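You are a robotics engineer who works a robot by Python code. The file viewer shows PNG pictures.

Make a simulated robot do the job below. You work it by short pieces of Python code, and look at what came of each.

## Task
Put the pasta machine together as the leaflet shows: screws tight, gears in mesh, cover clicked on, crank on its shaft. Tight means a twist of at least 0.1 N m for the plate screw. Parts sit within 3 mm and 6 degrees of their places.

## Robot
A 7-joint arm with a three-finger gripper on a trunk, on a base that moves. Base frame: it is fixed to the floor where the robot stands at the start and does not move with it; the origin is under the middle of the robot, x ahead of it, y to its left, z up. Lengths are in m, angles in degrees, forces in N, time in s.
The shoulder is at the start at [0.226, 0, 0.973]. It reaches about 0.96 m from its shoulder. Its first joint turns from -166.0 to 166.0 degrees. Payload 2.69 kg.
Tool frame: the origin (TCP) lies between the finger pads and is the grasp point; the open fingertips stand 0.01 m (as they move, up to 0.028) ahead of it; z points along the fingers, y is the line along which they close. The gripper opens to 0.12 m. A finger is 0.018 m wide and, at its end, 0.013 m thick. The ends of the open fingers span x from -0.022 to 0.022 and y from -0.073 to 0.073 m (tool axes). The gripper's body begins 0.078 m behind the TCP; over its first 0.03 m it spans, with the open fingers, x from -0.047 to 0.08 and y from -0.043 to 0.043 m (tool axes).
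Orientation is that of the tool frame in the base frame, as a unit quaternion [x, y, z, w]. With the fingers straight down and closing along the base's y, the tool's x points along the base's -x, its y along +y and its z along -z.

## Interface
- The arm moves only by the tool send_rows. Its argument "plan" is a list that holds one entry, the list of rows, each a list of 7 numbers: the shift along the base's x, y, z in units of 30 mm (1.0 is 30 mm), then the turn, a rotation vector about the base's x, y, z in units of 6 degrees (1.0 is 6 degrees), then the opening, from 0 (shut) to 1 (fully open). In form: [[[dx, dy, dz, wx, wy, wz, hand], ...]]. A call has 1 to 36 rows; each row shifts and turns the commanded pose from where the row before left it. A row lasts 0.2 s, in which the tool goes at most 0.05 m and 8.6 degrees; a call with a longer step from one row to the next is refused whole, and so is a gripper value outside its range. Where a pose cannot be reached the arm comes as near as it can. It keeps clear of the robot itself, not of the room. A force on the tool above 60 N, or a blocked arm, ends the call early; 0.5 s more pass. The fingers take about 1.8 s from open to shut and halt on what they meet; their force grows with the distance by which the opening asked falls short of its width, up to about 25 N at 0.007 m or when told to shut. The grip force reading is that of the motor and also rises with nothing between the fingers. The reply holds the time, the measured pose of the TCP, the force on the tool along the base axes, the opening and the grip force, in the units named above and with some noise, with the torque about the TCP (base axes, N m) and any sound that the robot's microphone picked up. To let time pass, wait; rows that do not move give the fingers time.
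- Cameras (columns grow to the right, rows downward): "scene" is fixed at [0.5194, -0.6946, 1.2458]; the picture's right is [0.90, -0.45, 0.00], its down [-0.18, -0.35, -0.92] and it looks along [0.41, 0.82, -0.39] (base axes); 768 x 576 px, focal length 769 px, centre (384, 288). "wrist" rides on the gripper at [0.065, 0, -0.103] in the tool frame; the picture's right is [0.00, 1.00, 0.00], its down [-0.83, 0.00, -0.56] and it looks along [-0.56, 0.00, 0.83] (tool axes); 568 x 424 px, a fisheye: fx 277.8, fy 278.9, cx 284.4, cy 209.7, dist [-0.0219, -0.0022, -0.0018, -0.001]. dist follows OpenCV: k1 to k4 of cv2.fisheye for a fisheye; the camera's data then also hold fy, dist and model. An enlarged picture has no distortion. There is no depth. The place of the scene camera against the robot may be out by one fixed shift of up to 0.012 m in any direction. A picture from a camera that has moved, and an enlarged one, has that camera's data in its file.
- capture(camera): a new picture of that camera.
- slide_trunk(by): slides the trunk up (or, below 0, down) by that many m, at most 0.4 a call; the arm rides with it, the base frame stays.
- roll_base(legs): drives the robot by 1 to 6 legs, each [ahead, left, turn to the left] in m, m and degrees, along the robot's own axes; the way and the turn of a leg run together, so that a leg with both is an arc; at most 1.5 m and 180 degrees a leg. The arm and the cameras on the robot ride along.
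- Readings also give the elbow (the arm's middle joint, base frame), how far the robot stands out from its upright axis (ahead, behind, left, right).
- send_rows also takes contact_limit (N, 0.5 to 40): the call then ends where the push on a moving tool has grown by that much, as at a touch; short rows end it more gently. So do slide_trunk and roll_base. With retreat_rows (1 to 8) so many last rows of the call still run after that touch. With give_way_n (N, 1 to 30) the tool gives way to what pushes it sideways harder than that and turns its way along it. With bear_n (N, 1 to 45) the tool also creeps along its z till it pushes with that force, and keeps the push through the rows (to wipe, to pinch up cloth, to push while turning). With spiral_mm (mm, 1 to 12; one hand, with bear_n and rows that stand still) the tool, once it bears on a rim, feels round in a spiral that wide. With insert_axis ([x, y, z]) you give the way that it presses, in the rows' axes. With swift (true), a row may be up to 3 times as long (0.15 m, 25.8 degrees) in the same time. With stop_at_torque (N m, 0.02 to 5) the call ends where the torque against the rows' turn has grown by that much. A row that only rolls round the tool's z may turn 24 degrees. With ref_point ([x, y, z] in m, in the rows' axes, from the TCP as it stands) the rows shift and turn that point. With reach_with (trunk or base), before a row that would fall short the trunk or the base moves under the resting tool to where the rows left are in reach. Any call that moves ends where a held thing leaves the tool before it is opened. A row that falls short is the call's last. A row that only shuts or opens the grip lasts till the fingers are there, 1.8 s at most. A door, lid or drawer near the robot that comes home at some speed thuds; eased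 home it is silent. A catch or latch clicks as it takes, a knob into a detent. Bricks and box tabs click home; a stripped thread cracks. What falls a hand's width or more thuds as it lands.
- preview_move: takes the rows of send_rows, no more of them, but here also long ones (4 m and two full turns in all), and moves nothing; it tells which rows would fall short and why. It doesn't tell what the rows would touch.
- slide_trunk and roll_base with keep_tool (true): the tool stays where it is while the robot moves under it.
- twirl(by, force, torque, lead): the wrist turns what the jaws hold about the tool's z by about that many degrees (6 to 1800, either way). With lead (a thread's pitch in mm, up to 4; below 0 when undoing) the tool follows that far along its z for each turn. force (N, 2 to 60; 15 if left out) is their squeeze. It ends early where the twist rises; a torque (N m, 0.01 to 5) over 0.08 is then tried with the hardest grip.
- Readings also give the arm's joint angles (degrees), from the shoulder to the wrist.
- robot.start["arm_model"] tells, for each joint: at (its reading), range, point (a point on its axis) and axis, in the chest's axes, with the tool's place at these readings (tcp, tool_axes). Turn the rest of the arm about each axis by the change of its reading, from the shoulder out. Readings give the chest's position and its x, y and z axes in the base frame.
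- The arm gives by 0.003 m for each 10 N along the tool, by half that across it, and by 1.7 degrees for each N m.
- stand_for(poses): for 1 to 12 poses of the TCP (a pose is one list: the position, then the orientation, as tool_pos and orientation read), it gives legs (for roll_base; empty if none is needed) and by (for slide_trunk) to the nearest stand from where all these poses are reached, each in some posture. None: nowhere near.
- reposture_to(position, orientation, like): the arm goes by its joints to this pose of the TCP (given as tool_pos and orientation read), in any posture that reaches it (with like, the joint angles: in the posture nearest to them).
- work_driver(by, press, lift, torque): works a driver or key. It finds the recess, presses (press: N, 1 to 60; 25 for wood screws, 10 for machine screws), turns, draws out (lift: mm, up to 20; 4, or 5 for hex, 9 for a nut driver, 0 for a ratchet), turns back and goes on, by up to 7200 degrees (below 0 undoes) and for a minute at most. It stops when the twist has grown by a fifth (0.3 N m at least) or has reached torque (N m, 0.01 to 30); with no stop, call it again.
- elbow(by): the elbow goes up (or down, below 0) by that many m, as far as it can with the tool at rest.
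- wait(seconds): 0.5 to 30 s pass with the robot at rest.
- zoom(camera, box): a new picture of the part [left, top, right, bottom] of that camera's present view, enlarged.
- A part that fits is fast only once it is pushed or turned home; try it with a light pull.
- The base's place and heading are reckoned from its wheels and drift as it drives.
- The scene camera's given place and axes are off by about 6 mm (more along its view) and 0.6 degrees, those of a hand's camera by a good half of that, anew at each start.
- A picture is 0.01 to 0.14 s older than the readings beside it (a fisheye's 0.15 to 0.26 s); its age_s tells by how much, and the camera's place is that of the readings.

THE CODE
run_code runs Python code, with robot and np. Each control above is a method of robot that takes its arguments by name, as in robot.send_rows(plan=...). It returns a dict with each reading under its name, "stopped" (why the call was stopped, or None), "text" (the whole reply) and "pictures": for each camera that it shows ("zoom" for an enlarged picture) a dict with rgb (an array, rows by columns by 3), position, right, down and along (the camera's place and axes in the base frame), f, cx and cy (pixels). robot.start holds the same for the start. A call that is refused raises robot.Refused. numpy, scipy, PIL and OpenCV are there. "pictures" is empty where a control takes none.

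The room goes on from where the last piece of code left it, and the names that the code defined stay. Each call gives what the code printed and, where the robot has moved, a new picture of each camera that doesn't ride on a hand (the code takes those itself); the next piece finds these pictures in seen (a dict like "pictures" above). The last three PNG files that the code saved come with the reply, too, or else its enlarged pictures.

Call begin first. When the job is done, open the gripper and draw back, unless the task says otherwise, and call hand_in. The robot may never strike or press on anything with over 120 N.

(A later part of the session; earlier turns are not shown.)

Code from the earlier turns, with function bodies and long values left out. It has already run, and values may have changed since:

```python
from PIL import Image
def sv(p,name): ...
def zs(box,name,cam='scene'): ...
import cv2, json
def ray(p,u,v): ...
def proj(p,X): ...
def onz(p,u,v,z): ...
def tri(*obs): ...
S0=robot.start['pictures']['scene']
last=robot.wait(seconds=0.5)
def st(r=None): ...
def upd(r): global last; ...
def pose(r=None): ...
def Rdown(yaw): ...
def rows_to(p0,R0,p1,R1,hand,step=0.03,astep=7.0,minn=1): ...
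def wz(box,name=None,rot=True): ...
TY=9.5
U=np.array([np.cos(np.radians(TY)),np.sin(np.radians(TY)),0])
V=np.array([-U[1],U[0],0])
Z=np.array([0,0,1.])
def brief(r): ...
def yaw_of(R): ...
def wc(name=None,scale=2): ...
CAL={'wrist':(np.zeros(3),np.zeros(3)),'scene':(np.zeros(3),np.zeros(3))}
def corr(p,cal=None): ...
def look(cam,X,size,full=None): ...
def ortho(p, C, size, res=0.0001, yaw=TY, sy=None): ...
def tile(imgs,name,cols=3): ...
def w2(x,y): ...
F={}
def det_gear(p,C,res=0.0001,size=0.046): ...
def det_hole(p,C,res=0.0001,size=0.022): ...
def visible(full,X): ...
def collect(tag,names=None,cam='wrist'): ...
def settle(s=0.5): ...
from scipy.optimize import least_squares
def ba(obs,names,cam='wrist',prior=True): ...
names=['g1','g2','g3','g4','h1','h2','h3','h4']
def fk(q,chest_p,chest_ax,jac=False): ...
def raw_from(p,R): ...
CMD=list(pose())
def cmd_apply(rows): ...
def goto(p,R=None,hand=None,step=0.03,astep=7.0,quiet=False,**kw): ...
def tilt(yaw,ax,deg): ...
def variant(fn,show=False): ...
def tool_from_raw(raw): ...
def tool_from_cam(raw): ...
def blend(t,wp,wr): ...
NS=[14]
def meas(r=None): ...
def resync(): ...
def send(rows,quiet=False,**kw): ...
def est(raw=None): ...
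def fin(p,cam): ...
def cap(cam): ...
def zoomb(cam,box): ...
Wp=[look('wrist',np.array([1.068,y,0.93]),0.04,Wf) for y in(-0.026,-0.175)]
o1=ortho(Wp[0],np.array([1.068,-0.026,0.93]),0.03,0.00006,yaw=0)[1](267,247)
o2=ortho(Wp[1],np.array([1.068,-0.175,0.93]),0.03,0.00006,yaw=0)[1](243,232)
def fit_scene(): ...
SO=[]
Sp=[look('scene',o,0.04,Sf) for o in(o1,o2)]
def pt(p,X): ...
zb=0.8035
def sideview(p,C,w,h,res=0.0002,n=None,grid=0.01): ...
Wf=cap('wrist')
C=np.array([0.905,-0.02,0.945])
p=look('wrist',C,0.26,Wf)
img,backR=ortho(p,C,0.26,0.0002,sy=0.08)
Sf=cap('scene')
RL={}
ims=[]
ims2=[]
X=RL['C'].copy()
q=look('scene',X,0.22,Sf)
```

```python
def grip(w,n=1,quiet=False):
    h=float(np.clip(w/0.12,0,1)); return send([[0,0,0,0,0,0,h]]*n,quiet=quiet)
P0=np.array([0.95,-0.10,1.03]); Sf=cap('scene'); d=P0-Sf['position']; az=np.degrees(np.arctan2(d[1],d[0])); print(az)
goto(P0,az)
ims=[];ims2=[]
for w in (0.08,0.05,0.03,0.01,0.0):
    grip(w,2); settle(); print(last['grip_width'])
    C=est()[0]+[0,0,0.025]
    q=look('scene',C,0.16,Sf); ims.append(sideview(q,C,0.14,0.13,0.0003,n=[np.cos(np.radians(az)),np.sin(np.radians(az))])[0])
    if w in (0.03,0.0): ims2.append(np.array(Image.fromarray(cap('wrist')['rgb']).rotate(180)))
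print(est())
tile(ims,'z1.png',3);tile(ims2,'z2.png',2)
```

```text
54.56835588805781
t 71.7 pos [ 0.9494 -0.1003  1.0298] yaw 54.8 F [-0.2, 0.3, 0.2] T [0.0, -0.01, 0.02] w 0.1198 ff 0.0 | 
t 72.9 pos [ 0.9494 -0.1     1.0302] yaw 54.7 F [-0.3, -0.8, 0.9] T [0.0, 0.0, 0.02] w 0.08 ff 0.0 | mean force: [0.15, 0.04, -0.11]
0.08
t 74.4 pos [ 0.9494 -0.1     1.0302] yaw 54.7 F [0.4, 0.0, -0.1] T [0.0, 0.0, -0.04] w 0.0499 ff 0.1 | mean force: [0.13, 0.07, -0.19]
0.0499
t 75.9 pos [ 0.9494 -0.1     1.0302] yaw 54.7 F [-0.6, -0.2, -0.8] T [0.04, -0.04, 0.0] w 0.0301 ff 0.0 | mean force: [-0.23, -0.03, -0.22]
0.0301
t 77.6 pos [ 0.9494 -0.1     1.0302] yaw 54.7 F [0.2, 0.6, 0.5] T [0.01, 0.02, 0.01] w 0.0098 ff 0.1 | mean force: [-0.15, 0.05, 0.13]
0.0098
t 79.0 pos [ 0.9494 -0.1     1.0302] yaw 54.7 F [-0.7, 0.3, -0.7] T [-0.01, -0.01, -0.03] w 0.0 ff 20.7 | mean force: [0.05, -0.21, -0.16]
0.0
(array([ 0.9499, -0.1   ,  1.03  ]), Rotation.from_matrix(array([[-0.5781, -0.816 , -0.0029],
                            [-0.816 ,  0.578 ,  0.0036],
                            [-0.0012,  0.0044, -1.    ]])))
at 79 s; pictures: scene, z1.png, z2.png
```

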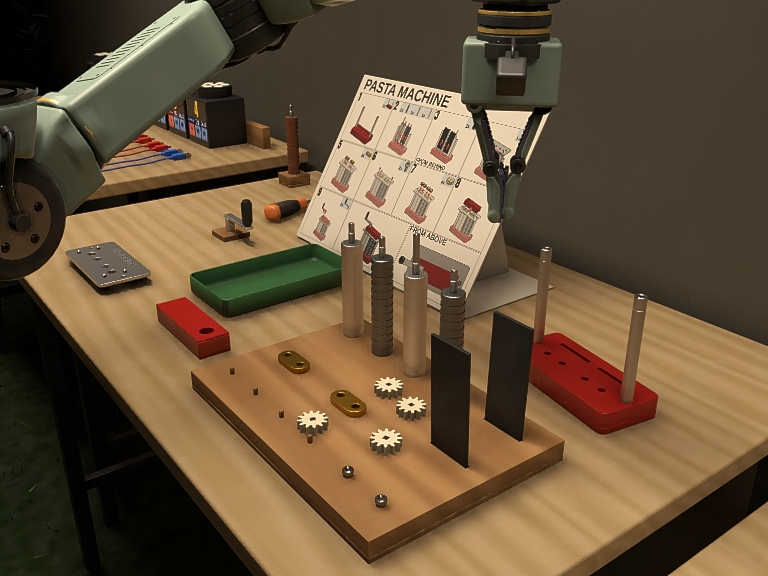

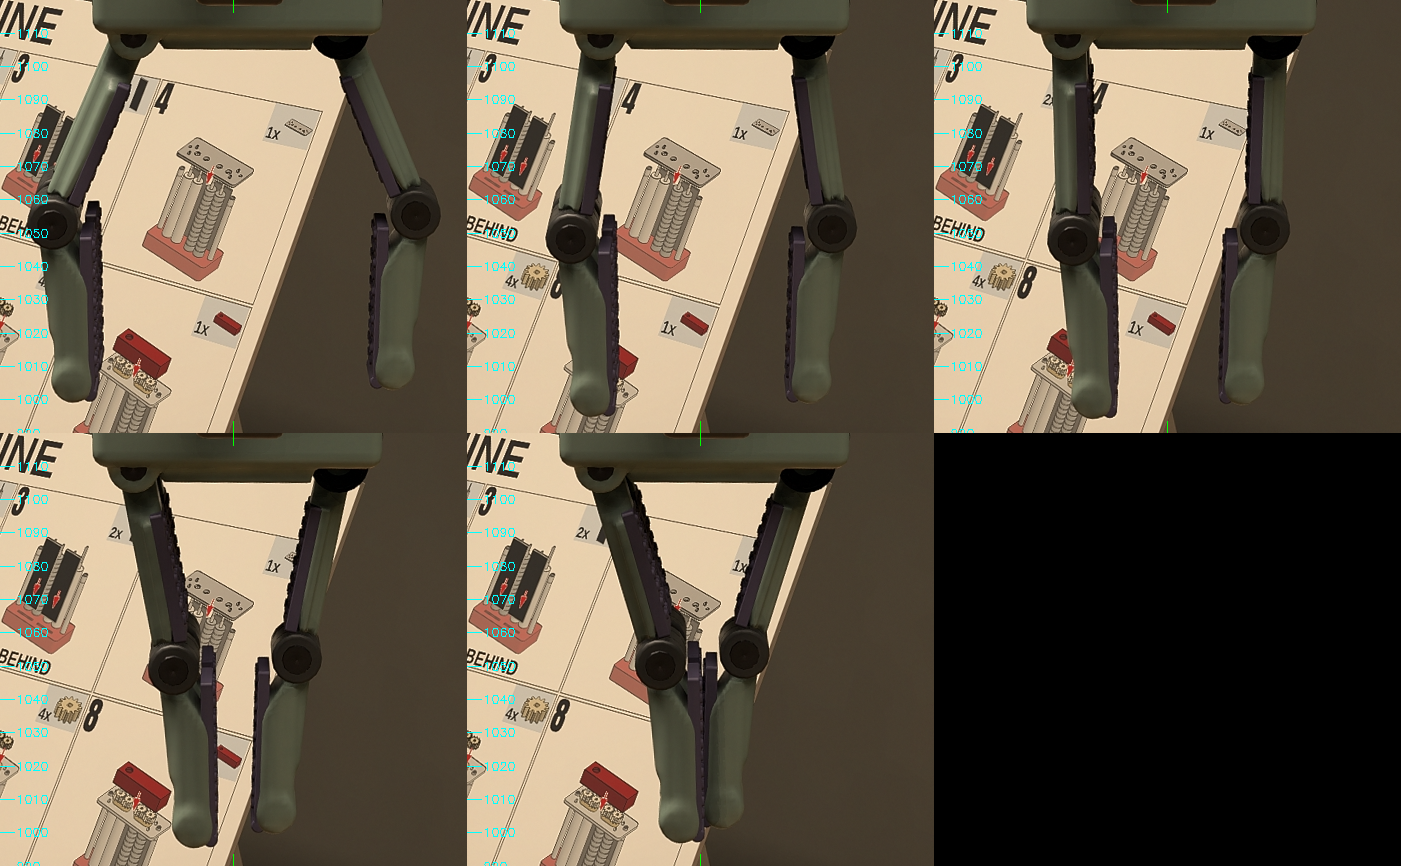

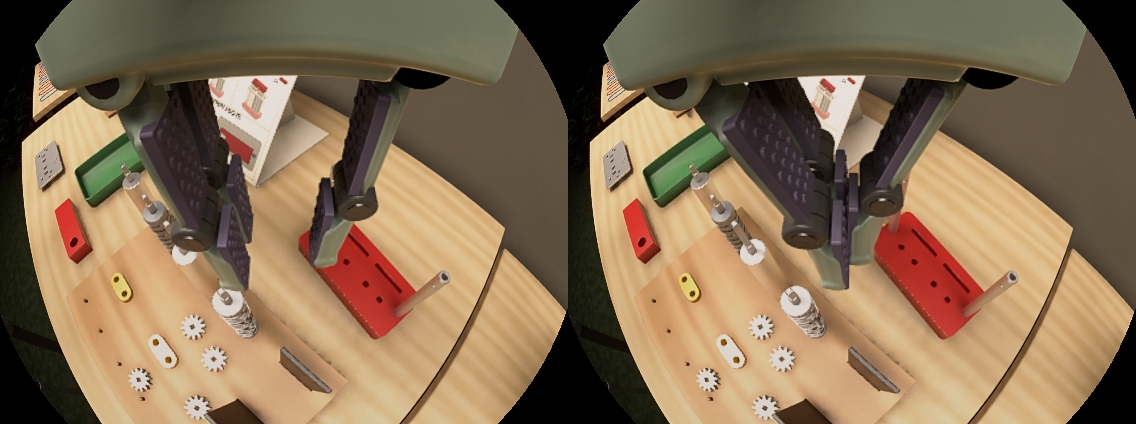

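```python
grip(0.10)
goto(P0,az-90+25); settle(); p_,R_=est()
Cp=p_+R_.apply([0,0.05,0.0]); q=look('scene',Cp,0.10,Sf); n=R_.apply([0,1,0])
im1=sideview(q,Cp,0.07,0.07,0.0001,n=n,grid=0.005)[0]
goto(P0,az+65); settle(); p_,R_=est(); print(last['joint angles'])
Cp=p_+R_.apply([0,-0.05,0.0]); q=look('scene',Cp,0.10,Sf); n=R_.apply([0,-1,0])
im2=sideview(q,Cp,0.07,0.07,0.0001,n=n,grid=0.005)[0]
tile([im1,im2],'z1.png',2)
```

```text
t 81.0 pos [ 0.9494 -0.1     1.0302] yaw 54.7 F [1.3, 0.4, 0.5] T [0.01, 0.02, 0.0] w 0.0996 ff 0.3 | mean force: [0.0, -0.03, -0.04]
t 83.6 pos [ 0.9494 -0.0998  1.0302] yaw -10.7 F [0.3, -0.8, -0.6] T [-0.04, 0.01, 0.02] w 0.0996 ff 0.0 | 
t 88.3 pos [ 0.9501 -0.0987  1.0305] yaw 108.1 F [-0.1, 0.2, -0.7] T [-0.02, 0.01, 0.02] w 0.0996 ff 0.1 | out of reach, approached as far as the arm can: row 18 (row 18: joint 2, 7 at its end (1 is at the shoulder); short by 0.001 m and 4.0 degrees)
[-24.2, 123.7, 83.0, 94.8, -124.4, -93.3, -172.2]
at 89 s; pictures: scene, z1.png
```

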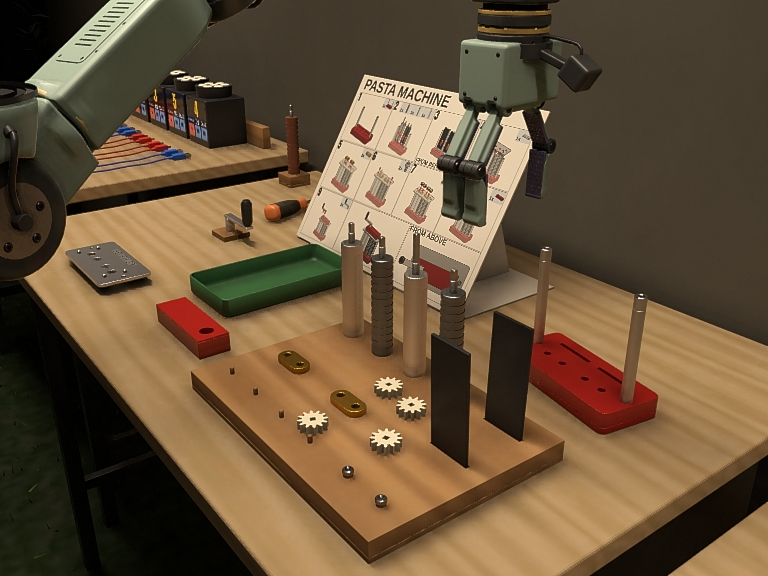

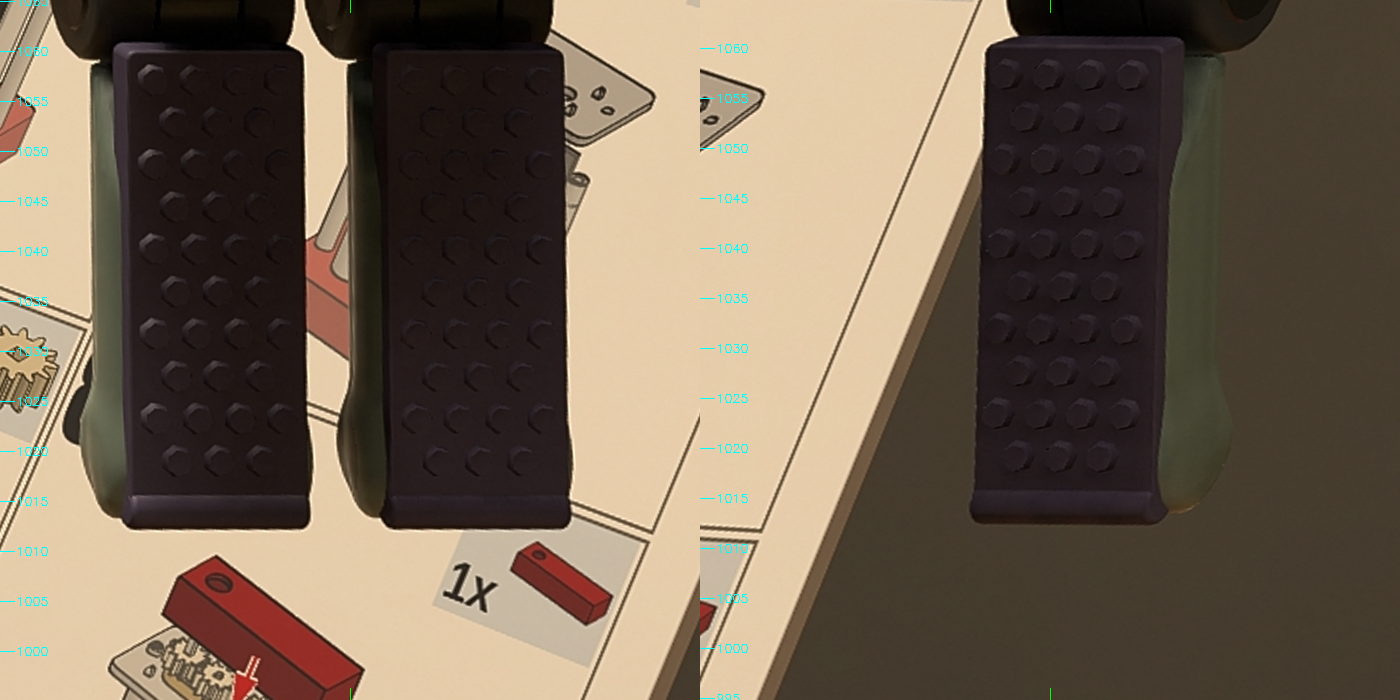

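```python
ZT=0.9245
for n,px in zip('ABCD',[(201,198),(200,200),(200,200.5),(197,198)]):
    b=RL[n]-(px[0]-199.5)*0.000125*V-(px[1]-199.5)*0.000125*U
    o=Wf['position']; RL[n]=o+(b-o)*(ZT-o[2])/(b[2]-o[2]); print(n,RL[n])
for nm,uv,z in [('leaflet foot R',(472,316),0.78),('leaflet foot L',(298,235),0.78),('leaflet base back',(552,286),0.78)]: print(nm,onz(Sf,*uv,z))
def circles(img,cs,col=(0,255,0)):
    img=img.copy()
    for (j,i,r) in cs: cv2.circle(img,(int(round(j*16)),int(round(i*16))),int(round(r*16)),col,1,cv2.LINE_AA,4)
    return img
goto([0.93,-0.06,1.03],TY,hand=0.04/0.12)
goto([*RL['C'][:2],1.03],TY)
goto([*RL['C'][:2],1.005],TY); settle()
q=look('wrist',RL['C'],0.06); img,b=ortho(q,RL['C'],0.05,0.0001)
q=look('scene',RL['C']+[0,0,0.03],0.14); im2=sideview(q,RL['C']+[0,0,0.03],0.1,0.1,0.0002)[0]
tile([circles(img,[(249.5,249.5,127)]),im2],'z1.png'); print(NS,CMD[0],meas()[0])
```

```text
A [0.8798 0.0968 0.9245]
B [0.8907 0.0378 0.9245]
C [ 0.9012 -0.0216  0.9245]
D [ 0.9119 -0.0807  0.9245]
leaflet foot R [1.0682 0.1189 0.78  ]
leaflet foot L [0.9729 0.5438 0.78  ]
leaflet base back [1.2327 0.1546 0.78  ]
t 92.1 pos [ 0.9312 -0.06    1.031 ] yaw 9.5 F [-0.5, -0.4, -0.2] T [0.01, -0.02, 0.01] w 0.04 ff 0.1 | 
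t 92.9 pos [ 0.901  -0.0217  1.0307] yaw 9.5 F [0.0, 0.2, 0.4] T [0.05, 0.0, -0.02] w 0.04 ff 0.0 | 
t 93.7 pos [ 0.9022 -0.0219  1.0047] yaw 9.8 F [-0.4, -0.1, -0.5] T [0.0, 0.03, 0.01] w 0.04 ff 0.0 | 
[4] [ 0.9013 -0.0216  1.0048] [ 0.9014 -0.0217  1.0039]
at 94 s; pictures: scene, z1.png
```

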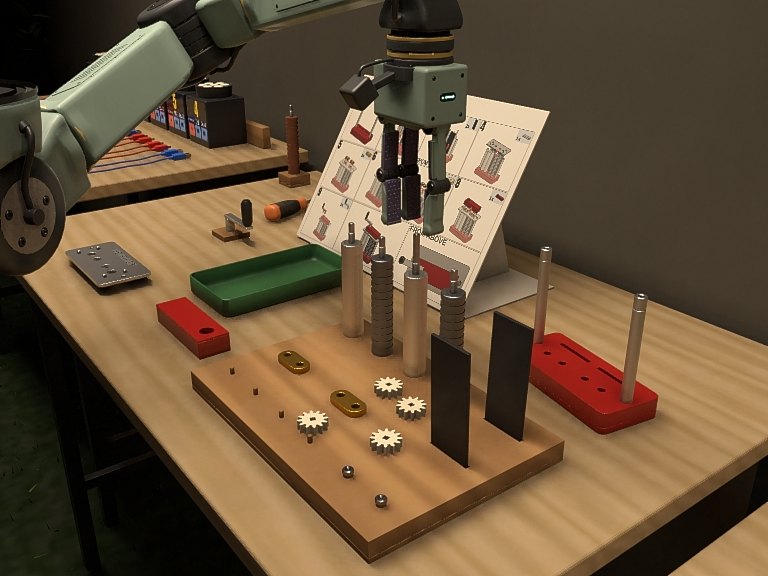

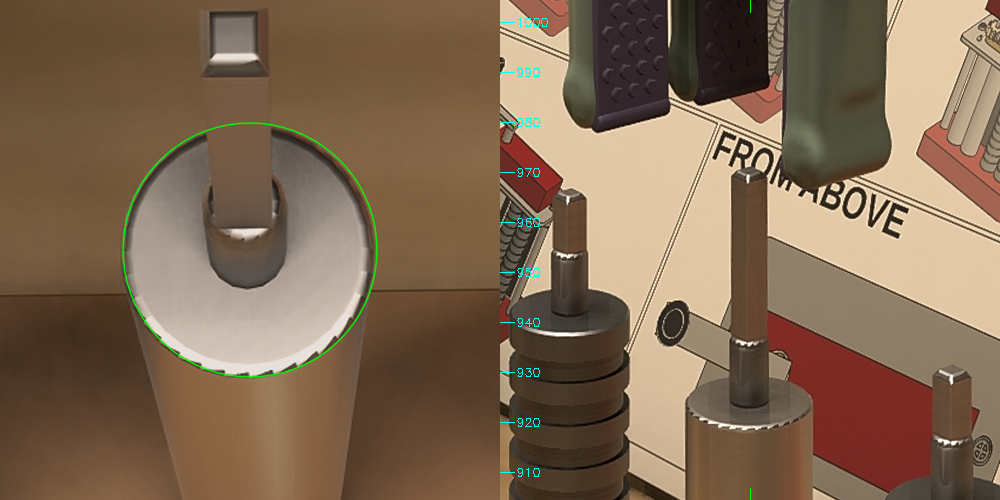

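```python
def pick_roller(n,yaw=TY):
    R=Rdown(yaw); p=RL[n]-R.apply([0,0.0003,0]); 
    goto([p[0],p[1],0.96],R,quiet=True)
    r=goto([p[0],p[1],0.927],R,contact_limit=6)
    if r['stopped']: return
    grip(0.0,1); brief(settle())
    r=goto([p[0],p[1],0.937],R,step=0.004)
    r=goto([p[0],p[1],0.962],R,step=0.01); brief(settle())
pick_roller('C')
Sf=cap('scene'); p_,R_=est()
C=p_+[0,0,-0.12]; q=look('scene',C,0.09,Sf); im1=sideview(q,C,0.06,0.07,0.0001,grid=0.005)[0]
C=p_+[0,0,0.0]; q=look('scene',C,0.11,Sf); im2=sideview(q,C,0.09,0.105,0.00015,grid=0.005)[0]
tile([im1,im2],'z1.png'); wc('w.png')
```

```text
t 96.6 pos [ 0.9016 -0.0218  0.9266] yaw 9.8 F [0.1, -0.2, -0.6] T [0.03, 0.04, -0.02] w 0.04 ff 0.0 | 
t 97.6 pos [ 0.9015 -0.0218  0.9265] yaw 9.8 F [0.5, -0.1, 0.2] T [-0.01, 0.01, -0.02] w 0.0251 ff 25.0 | mean force: [-0.14, 0.06, 0.06]
t 98.1 pos [ 0.9015 -0.0218  0.9265] yaw 9.8 F [-0.1, 0.3, 0.7] T [-0.01, 0.01, 0.03] w 0.0251 ff 24.7 | mean force: [-0.14, 0.12, -0.45]
t 99.2 pos [ 0.9022 -0.022   0.9365] yaw 9.6 F [-0.1, 0.3, -1.5] T [-0.03, 0.05, 0.0] w 0.0251 ff 25.1 | 
t 100.1 pos [ 0.9006 -0.0224  0.9624] yaw 9.8 F [-0.7, 0.9, -0.6] T [0.02, 0.01, 0.0] w 0.0251 ff 25.0 | 
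t 100.6 pos [ 0.9008 -0.0225  0.9622] yaw 9.8 F [0.7, 0.3, -2.8] T [0.02, 0.03, -0.02] w 0.0251 ff 24.6 | mean force: [0.07, 0.1, -1.85]
at 101 s; pictures: scene, z1.png, w.png
```

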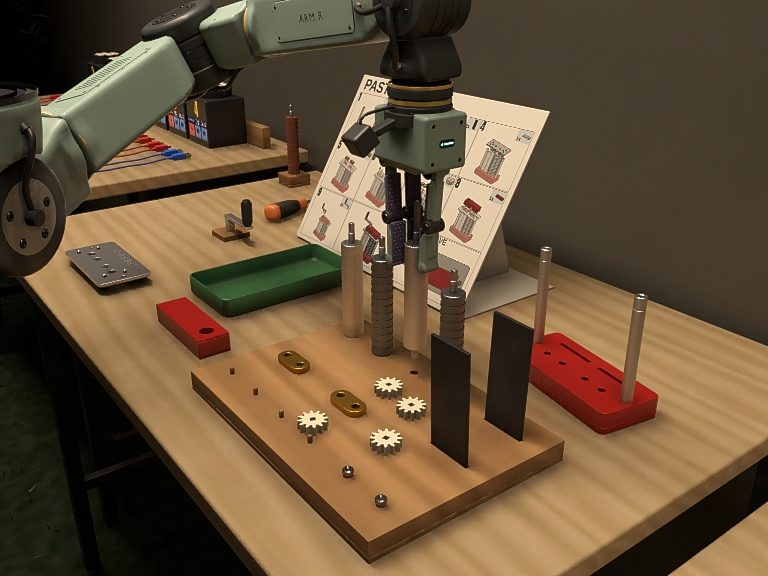

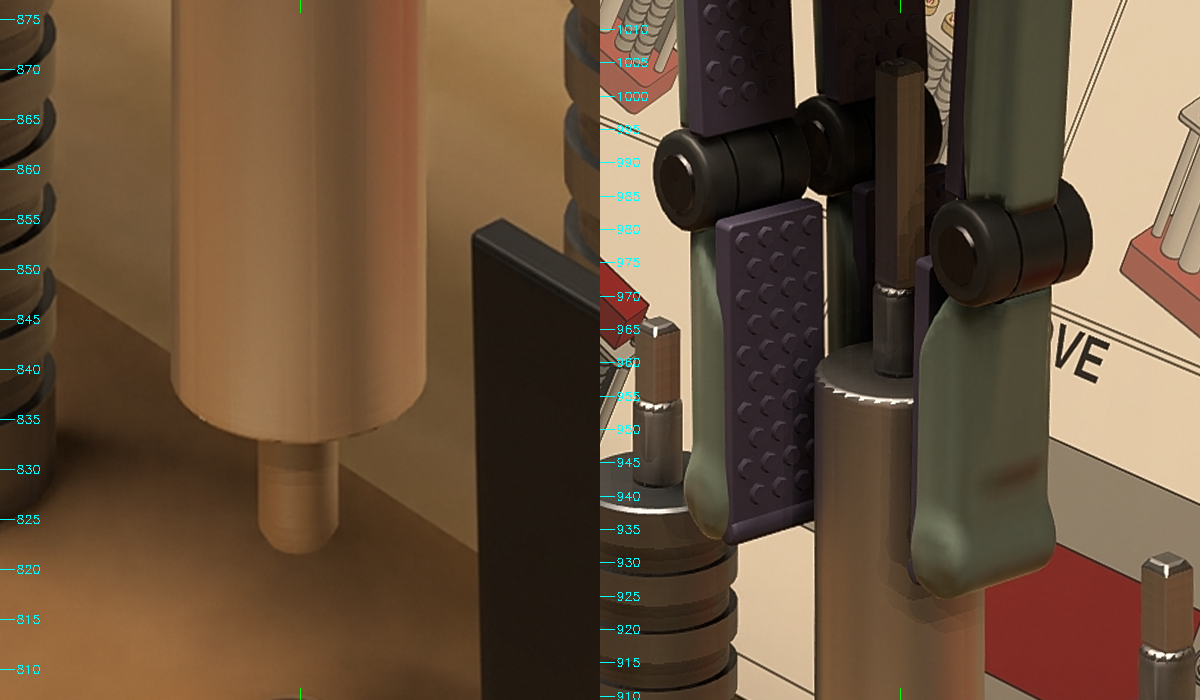

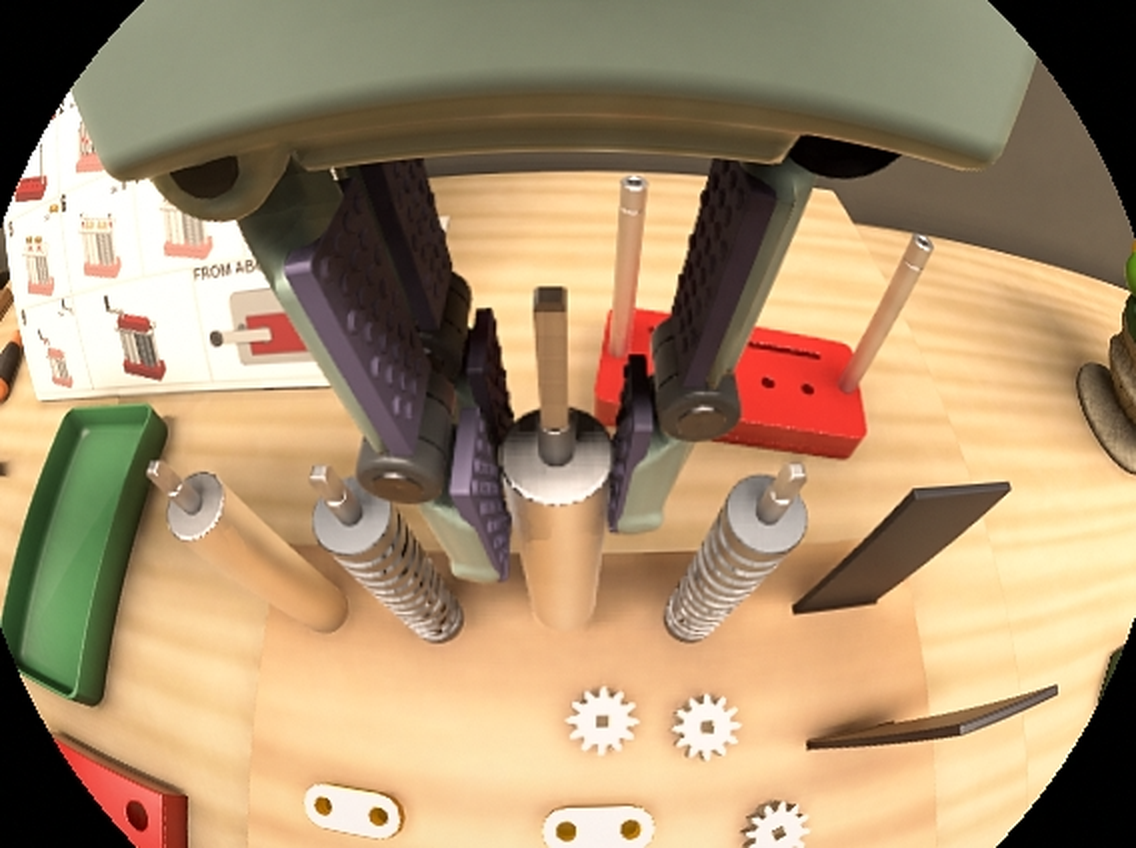

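```python
MY=0.35
MU=np.array([np.cos(np.radians(MY)),np.sin(np.radians(MY)),0]);MV=np.array([-MU[1],MU[0],0])
M0=np.mean([F['h%d'%i] for i in(1,2,3,4)],0); M0[2]=0.806
HO=[M0+MV*s for s in(0.0464,0.0196,-0.0196,-0.0464)]; print(HO)
def vlines(img,offs,res,col=(0,255,0)):
    img=img.copy();n=img.shape[1]
    for o in offs:
        j=int(round((n-1)/2+o/res)); img[::6,j]=col; img[1::6,j]=col
    return img
def check_hole(H,name='z1.png'):
    ims=[]
    C=H+[0,0,0.018]; q=look('scene',C,0.075); ims.append(vlines(sideview(q,C,0.05,0.06,0.0001,grid=0.005)[0],[-0.0127,-0.004,0.004,0.0127],0.0001))
    C=H+[0,0,0.02]; q=look('wrist',C,0.07); img,b=ortho(q,C,0.05,0.0001,yaw=MY,sy=0.06); ims.append(circles(img,[(249.5,299.5,127)]))
    tile(ims,name)
goto([0.91,-0.024,0.975],TY,quiet=True)
goto([0.985,-0.054,0.975],TY,quiet=True)
goto([0.995,-0.054,0.975],90+MY,quiet=True)
R=Rdown(90+MY); p=HO[0]-R.apply([0,0.0003,0])
goto([p[0],p[1],0.975],R,quiet=True); goto([p[0],p[1],0.949],R,step=0.01); brief(settle()); print(last['joint angles'],est()[0],np.degrees((est()[1]*R.inv()).as_rotvec()))
check_hole(HO[0]); wc('w.png')
```

```text
[array([ 1.0617, -0.0542,  0.806 ]), array([ 1.0618, -0.081 ,  0.806 ]), array([ 1.0621, -0.1202,  0.806 ]), array([ 1.0622, -0.147 ,  0.806 ])]
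t 107.4 pos [ 1.062  -0.0536  0.9473] yaw 90.6 F [-0.3, 1.0, -2.5] T [0.03, 0.0, 0.03] w 0.0251 ff 24.8 | 
t 107.9 pos [ 1.0621 -0.0536  0.9476] yaw 90.6 F [0.7, 0.4, -2.6] T [0.0, 0.03, -0.02] w 0.0251 ff 24.6 | mean force: [0.44, 0.36, -1.65]
[-19.3, 108.4, 87.1, 80.1, -107.7, -95.8, -143.1] [ 1.0619 -0.0544  0.9489] [-0.0473 -0.0539  0.1912]
at 108 s; pictures: scene, z1.png, w.png
```

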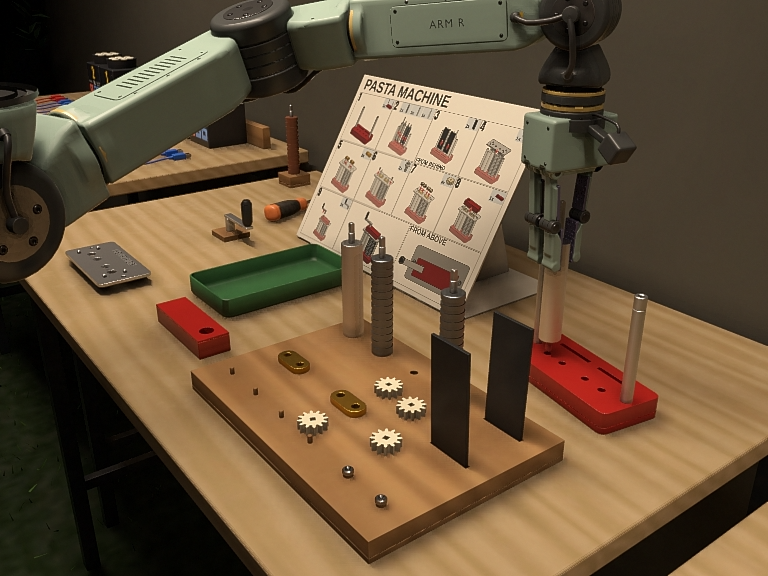

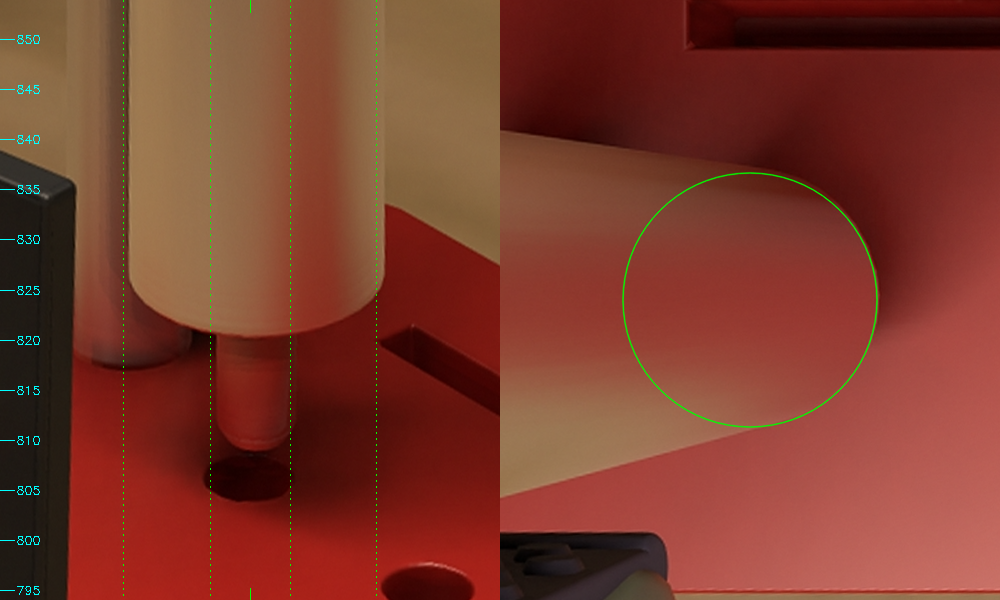

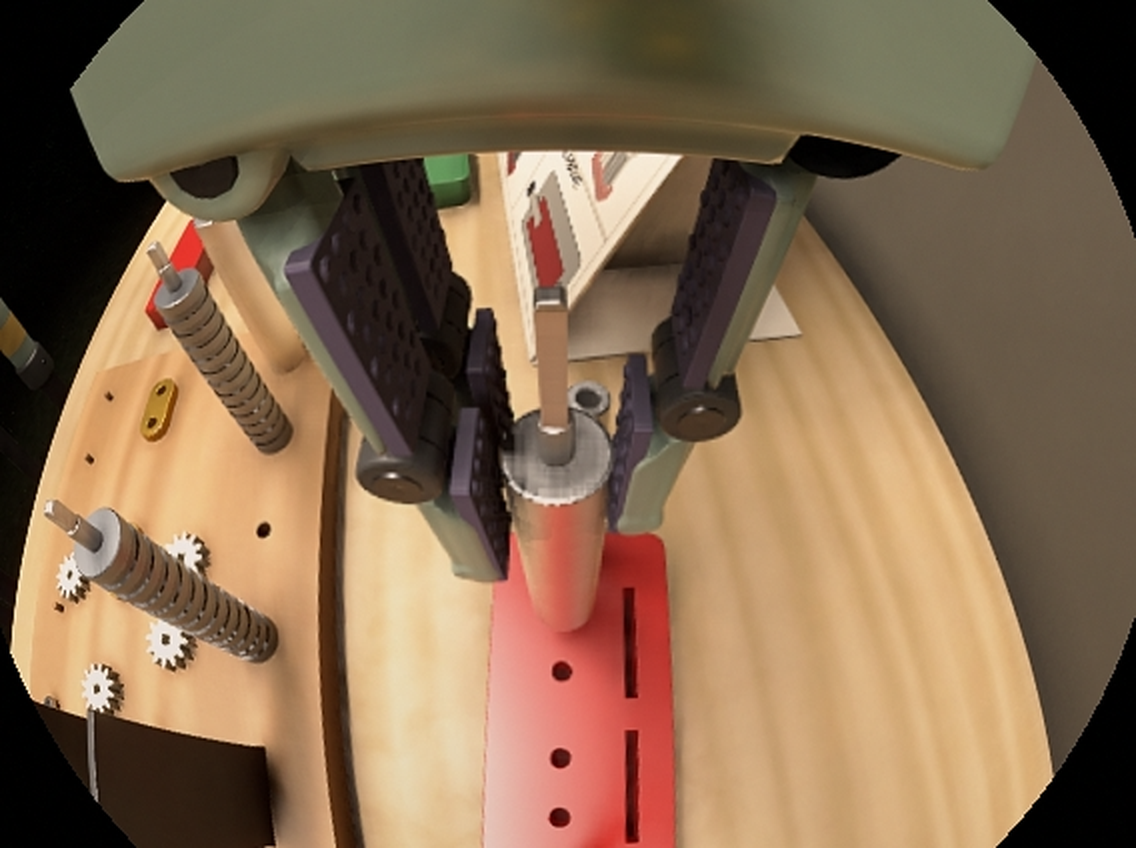

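```python
def rel(d,step=0.03,**kw): return goto(CMD[0]+np.array(d,float),None,step=step,**kw)
rel([-0.0005,0.0006,-0.002])
p=CMD[0].copy()
r=goto([p[0],p[1],0.936],step=0.002,contact_limit=4); brief(settle())
if not r['stopped']:
    r=goto([p[0],p[1],0.927],step=0.001,contact_limit=4); brief(settle())
print(est()[0])
check_hole(HO[0])
```

```text
t 108.4 pos [ 1.0617 -0.0538  0.9461] yaw 90.6 F [-0.4, 0.2, -2.0] T [0.0, 0.02, 0.0] w 0.0251 ff 25.4 | 
t 110.0 pos [ 1.0617 -0.0545  0.9347] yaw 90.6 F [0.9, 0.3, -2.0] T [0.02, 0.0, 0.02] w 0.0251 ff 25.1 | 
t 110.5 pos [ 1.0617 -0.0545  0.9344] yaw 90.6 F [0.7, -0.1, -1.8] T [-0.02, 0.0, 0.01] w 0.0251 ff 24.9 | mean force: [-0.31, 0.27, -1.93]
t 112.8 pos [ 1.0604 -0.053   0.9295] yaw 90.6 F [-0.4, -0.3, 2.1] T [0.05, 0.03, -0.03] w 0.0251 ff 24.8 | 
t 113.3 pos [ 1.0604 -0.0531  0.9295] yaw 90.6 F [-0.1, 0.5, 2.6] T [0.01, 0.02, 0.01] w 0.0251 ff 24.6 | mean force: [0.12, -0.04, 2.35]
[ 1.0609 -0.0535  0.9295]
at 113 s; pictures: scene, z1.png
```

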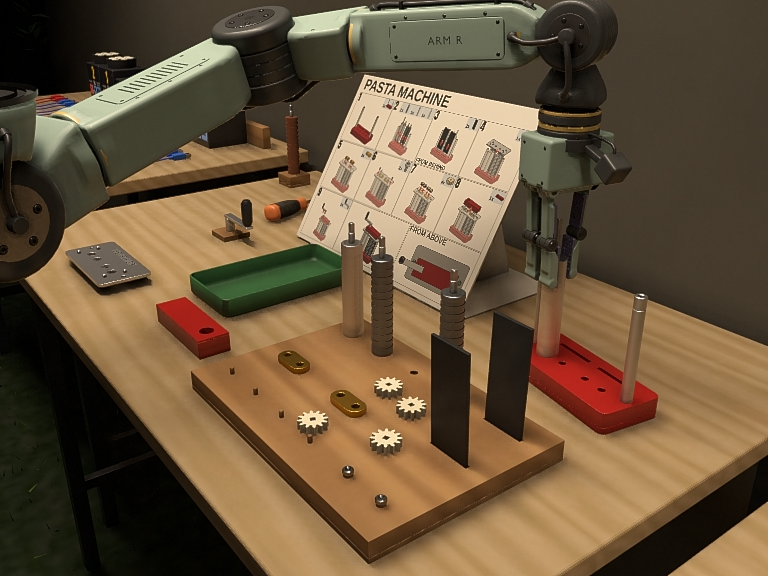

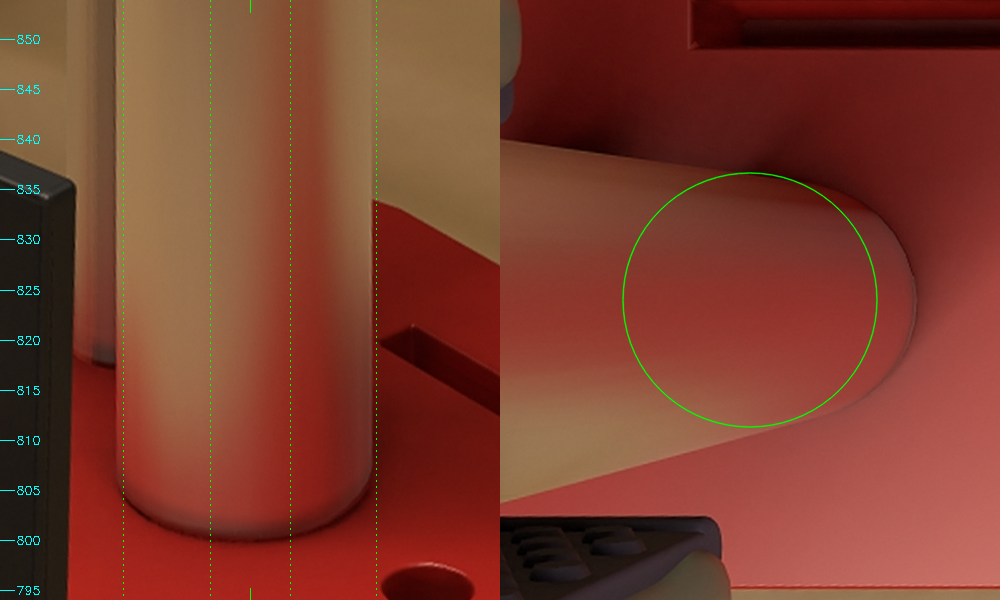

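```python
rel([0,0,0.0012],quiet=True); grip(0.036); 
rel([0,0,0.03],step=0.01,quiet=True); goto([CMD[0][0],CMD[0][1],1.01])
goto([0.95,0.0,1.01],TY,hand=0.04/0.12,quiet=True)
goto([*RL['A'][:2],1.0],TY); settle()
q=look('wrist',RL['A'],0.06); img,b=ortho(q,RL['A'],0.05,0.0001)
C=HO[0]+[0,0,0.13];q=look('scene',C,0.14); im2=vlines(sideview(q,C,0.1,0.1,0.0002)[0],[-0.0127,0.0127],0.0002)
tile([circles(img,[(249.5,249.5,127)]),im2],'z1.png'); print(NS,CMD[0],meas()[0],last['joint angles'])
```

```text
t 114.3 pos [ 1.0604 -0.0531  0.9294] yaw 90.6 F [0.1, -0.5, -0.1] T [-0.02, 0.01, -0.02] w 0.0361 ff 0.1 | mean force: [0.1, 0.14, -0.14]
t 116.4 pos [ 1.0615 -0.0536  1.0109] yaw 90.6 F [0.1, 0.0, -0.4] T [0.0, -0.02, 0.02] w 0.0361 ff 0.0 | 
t 120.6 pos [0.879  0.0977 1.0001] yaw 9.5 F [-0.2, -0.6, 0.2] T [0.02, 0.02, -0.02] w 0.0405 ff 0.1 | 
[16] [0.8797 0.0968 1.    ] [0.879  0.0972 0.9999] [-57.0, 106.6, 65.2, 117.8, -116.7, -102.9, -67.6]
at 121 s; pictures: scene, z1.png
```

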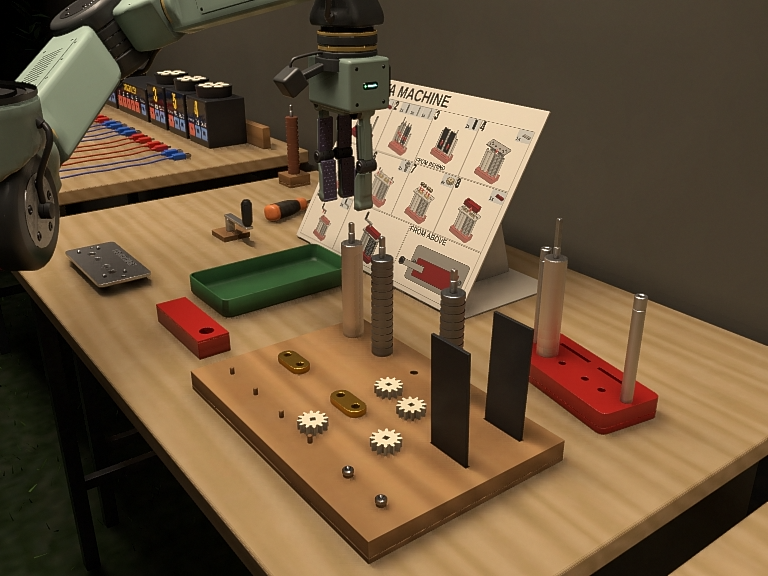

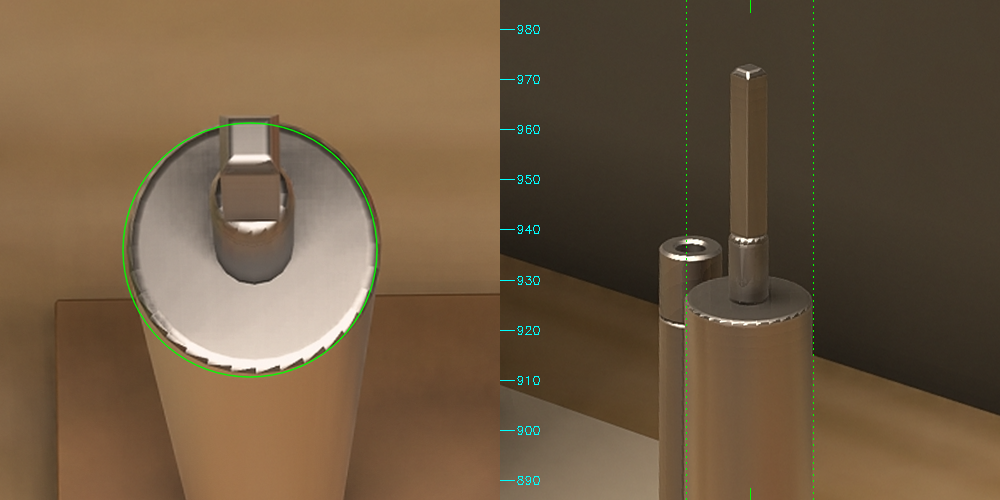

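```python
RL['A']=RL['A']-V*0.0004+U*0.0002
pick_roller('A')
p=CMD[0].copy()
goto(p+U*0.06+[0,0,0.013],TY,quiet=True)
goto([0.985,-0.085,0.975],TY,quiet=True)
goto([0.995,-0.085,0.975],105+MY,quiet=True)
R=Rdown(105+MY); p=HO[1]-R.apply([0,0.0003,0])
goto([p[0],p[1]-0.005,0.975],R,step=0.015,quiet=True); goto([p[0],p[1]-0.003,0.951],R,step=0.01,quiet=True); goto([p[0],p[1],0.948],R,step=0.002); brief(settle()); print(last['joint angles'],est()[0],np.degrees((est()[1]*R.inv()).as_rotvec()))
check_hole(HO[1]); wc('w.png')
```

```text
t 123.7 pos [0.8793 0.097  0.9265] yaw 9.5 F [-0.1, -0.3, 0.2] T [0.01, 0.03, 0.01] w 0.0405 ff 0.0 | 
t 124.4 pos [0.8793 0.097  0.9264] yaw 9.6 F [-0.7, 0.1, -1.2] T [-0.01, 0.03, -0.01] w 0.0246 ff 25.5 | mean force: [0.0, -0.32, 0.13]
t 124.9 pos [0.8793 0.097  0.9264] yaw 9.5 F [0.0, -0.5, 0.3] T [-0.01, 0.0, -0.01] w 0.0246 ff 24.5 | mean force: [-0.02, 0.15, 0.36]
t 125.8 pos [0.8804 0.0977 0.9361] yaw 9.6 F [0.0, 0.0, -2.1] T [0.01, -0.02, 0.0] w 0.0246 ff 24.9 | 
t 126.8 pos [0.8787 0.0961 0.961 ] yaw 9.5 F [0.0, -0.2, -1.6] T [0.03, -0.03, 0.02] w 0.0246 ff 25.0 | 
t 127.3 pos [0.8787 0.0962 0.9605] yaw 9.5 F [0.2, 0.3, -2.6] T [0.02, -0.02, 0.03] w 0.0246 ff 24.9 | mean force: [0.13, 0.46, -1.78]
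t 137.4 pos [ 1.0608 -0.081   0.9482] yaw 105.2 F [0.5, -0.5, -1.8] T [0.01, 0.03, 0.0] w 0.0246 ff 24.8 | 
t 137.9 pos [ 1.0608 -0.0811  0.9481] yaw 105.2 F [-0.1, 0.2, -2.0] T [-0.01, 0.04, 0.02] w 0.0246 ff 25.3 | mean force: [-0.14, -0.35, -2.0]
[-16.1, 109.6, 89.2, 78.6, -109.2, -94.5, -159.1] [ 1.0617 -0.0808  0.9481] [-0.0802 -0.0179 -0.1468]
at 138 s; pictures: scene, z1.png, w.png
```

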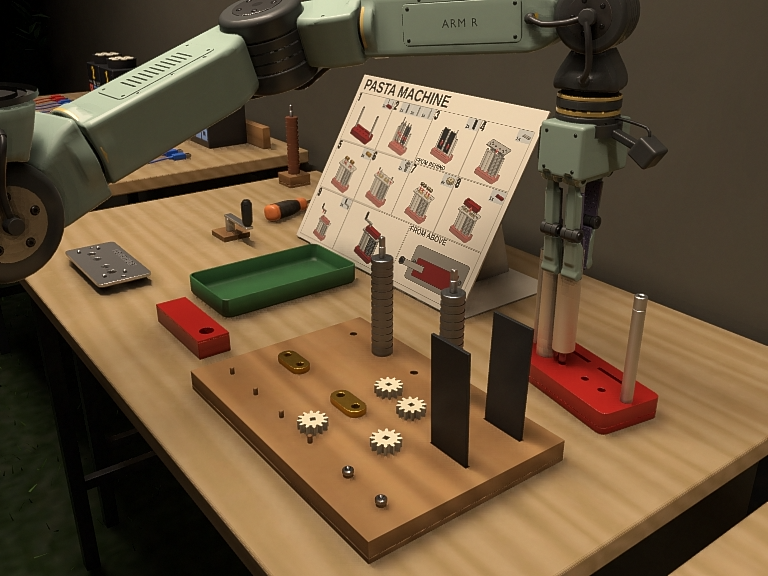

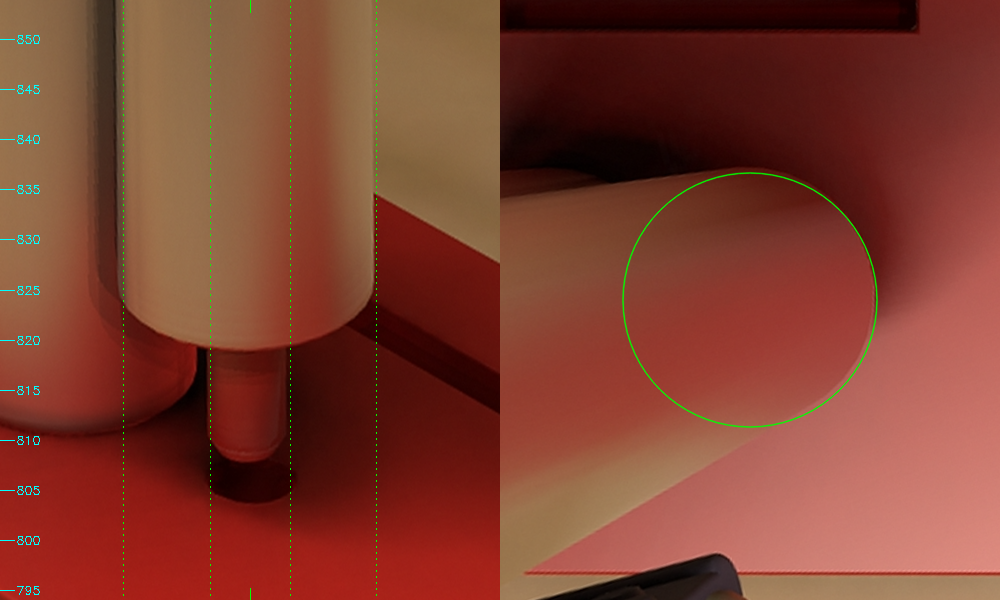

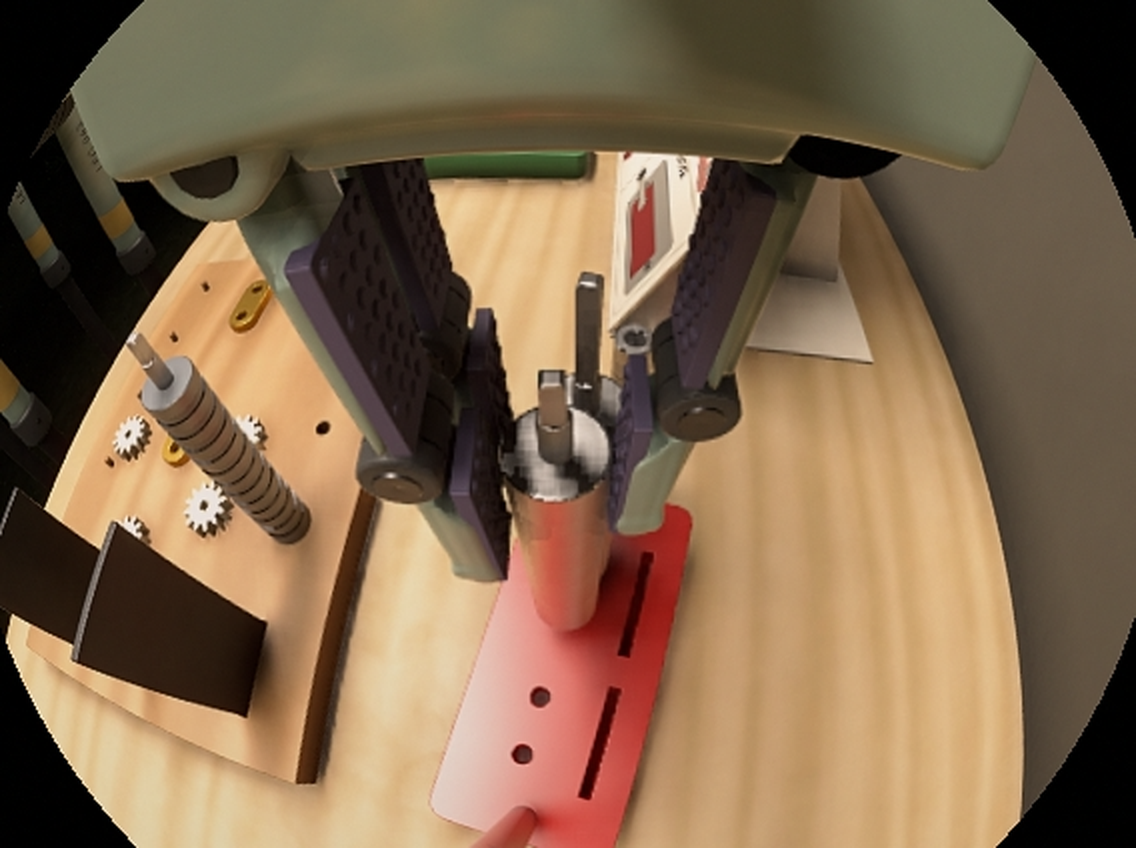

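```python
def seat_roller():
    p=CMD[0].copy()
    r=goto([p[0],p[1],0.936],step=0.002,contact_limit=4); brief(settle())
    if r['stopped'] or last['force'][2]>1: return False
    r=goto([p[0],p[1],0.928],step=0.001,contact_limit=4); brief(settle())
    mf=last['mean force']; print(mf)
    return mf[2]>-0.8
def release_up(z=1.01):
    rel([0,0,0.0005],quiet=True); grip(0.036); rel([0,0,0.03],step=0.01,quiet=True); goto([CMD[0][0],CMD[0][1],z])
def over_hole(k,yaw):
    H=HO[k]
    goto([0.99,H[1]-0.004,0.975],TY,quiet=True)
    goto([1.0,H[1]-0.004,0.975],yaw,quiet=True)
    R=Rdown(yaw); p=H-R.apply([0,0.0003,0])
    goto([p[0],p[1]-0.004,0.975],R,step=0.015,quiet=True); goto([p[0],p[1]-0.003,0.951],R,step=0.01,quiet=True); goto([p[0],p[1],0.948],R,step=0.002); brief(settle())
    check_hole(H)
rel([0,-0.0005,0],quiet=True)
if seat_roller():
    release_up()
    goto([0.95,0.0,1.01],TY,hand=0.04/0.12,quiet=True)
    goto([*RL['B'][:2],1.0],TY,quiet=True)
    pick_roller('B')
    p=CMD[0].copy(); goto(p+U*0.06+[0,0,0.013],TY,quiet=True)
    over_hole(2,90+MY); wc('w.png')
```

```text
t 139.9 pos [ 1.0615 -0.0819  0.9354] yaw 105.2 F [-0.4, -0.1, -2.8] T [-0.04, 0.06, 0.01] w 0.0246 ff 25.0 | 
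t 140.4 pos [ 1.0615 -0.0819  0.9355] yaw 105.2 F [-0.2, -0.6, -2.8] T [0.01, 0.0, -0.02] w 0.0246 ff 24.8 | mean force: [-0.25, -0.09, -2.04]
t 142.3 pos [ 1.0599 -0.0806  0.9293] yaw 105.2 F [0.3, 0.2, 2.3] T [0.03, 0.0, 0.03] w 0.0246 ff 24.8 | 
t 142.8 pos [ 1.0599 -0.0806  0.9293] yaw 105.2 F [1.0, 0.2, 2.6] T [0.0, 0.04, 0.0] w 0.0246 ff 24.7 | mean force: [0.32, -0.33, 2.34]
[0.32, -0.33, 2.34]
t 144.6 pos [ 1.0598 -0.0806  0.9292] yaw 105.2 F [0.3, -0.1, 0.1] T [-0.04, 0.0, 0.02] w 0.0365 ff 0.1 | mean force: [0.25, -0.03, 0.31]
t 146.7 pos [ 1.0592 -0.0811  1.0088] yaw 105.2 F [-0.2, 0.0, -0.5] T [0.01, 0.0, 0.0] w 0.0365 ff 0.1 | 
t 153.5 pos [0.8896 0.038  0.9273] yaw 9.4 F [-0.5, -0.2, -0.3] T [0.02, 0.02, -0.02] w 0.0404 ff 0.0 | 
t 154.2 pos [0.8896 0.038  0.9272] yaw 9.4 F [-0.1, -0.3, -0.3] T [-0.01, 0.0, 0.02] w 0.0249 ff 24.6 | mean force: [0.07, 0.04, -0.2]
t 154.7 pos [0.8896 0.038  0.9272] yaw 9.4 F [-0.9, -0.2, 0.3] T [0.03, 0.02, 0.0] w 0.0249 ff 25.1 | mean force: [-0.34, 0.26, 0.19]
t 155.7 pos [0.8889 0.0381 0.9366] yaw 9.4 F [0.2, -0.5, -2.1] T [-0.01, 0.0, -0.01] w 0.0249 ff 24.9 | 
t 156.6 pos [0.8901 0.0373 0.9609] yaw 9.3 F [0.6, 0.2, -0.7] T [0.04, 0.0, 0.01] w 0.0249 ff 24.6 | 
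t 157.1 pos [0.8902 0.0374 0.9604] yaw 9.3 F [-1.0, -0.3, -1.2] T [0.01, -0.01, 0.02] w 0.0249 ff 25.0 | mean force: [-0.22, -0.25, -1.97]
t 165.6 pos [ 1.0608 -0.1196  0.9466] yaw 90.5 F [0.2, 0.0, -1.8] T [0.02, 0.0, 0.01] w 0.0249 ff 25.5 | 
t 166.1 pos [ 1.0607 -0.1197  0.9466] yaw 90.5 F [-0.5, 0.4, -2.0] T [-0.02, 0.03, 0.02] w 0.0249 ff 24.8 | mean force: [0.16, -0.1, -1.8]
at 166 s; pictures: scene, z1.png, w.png
```

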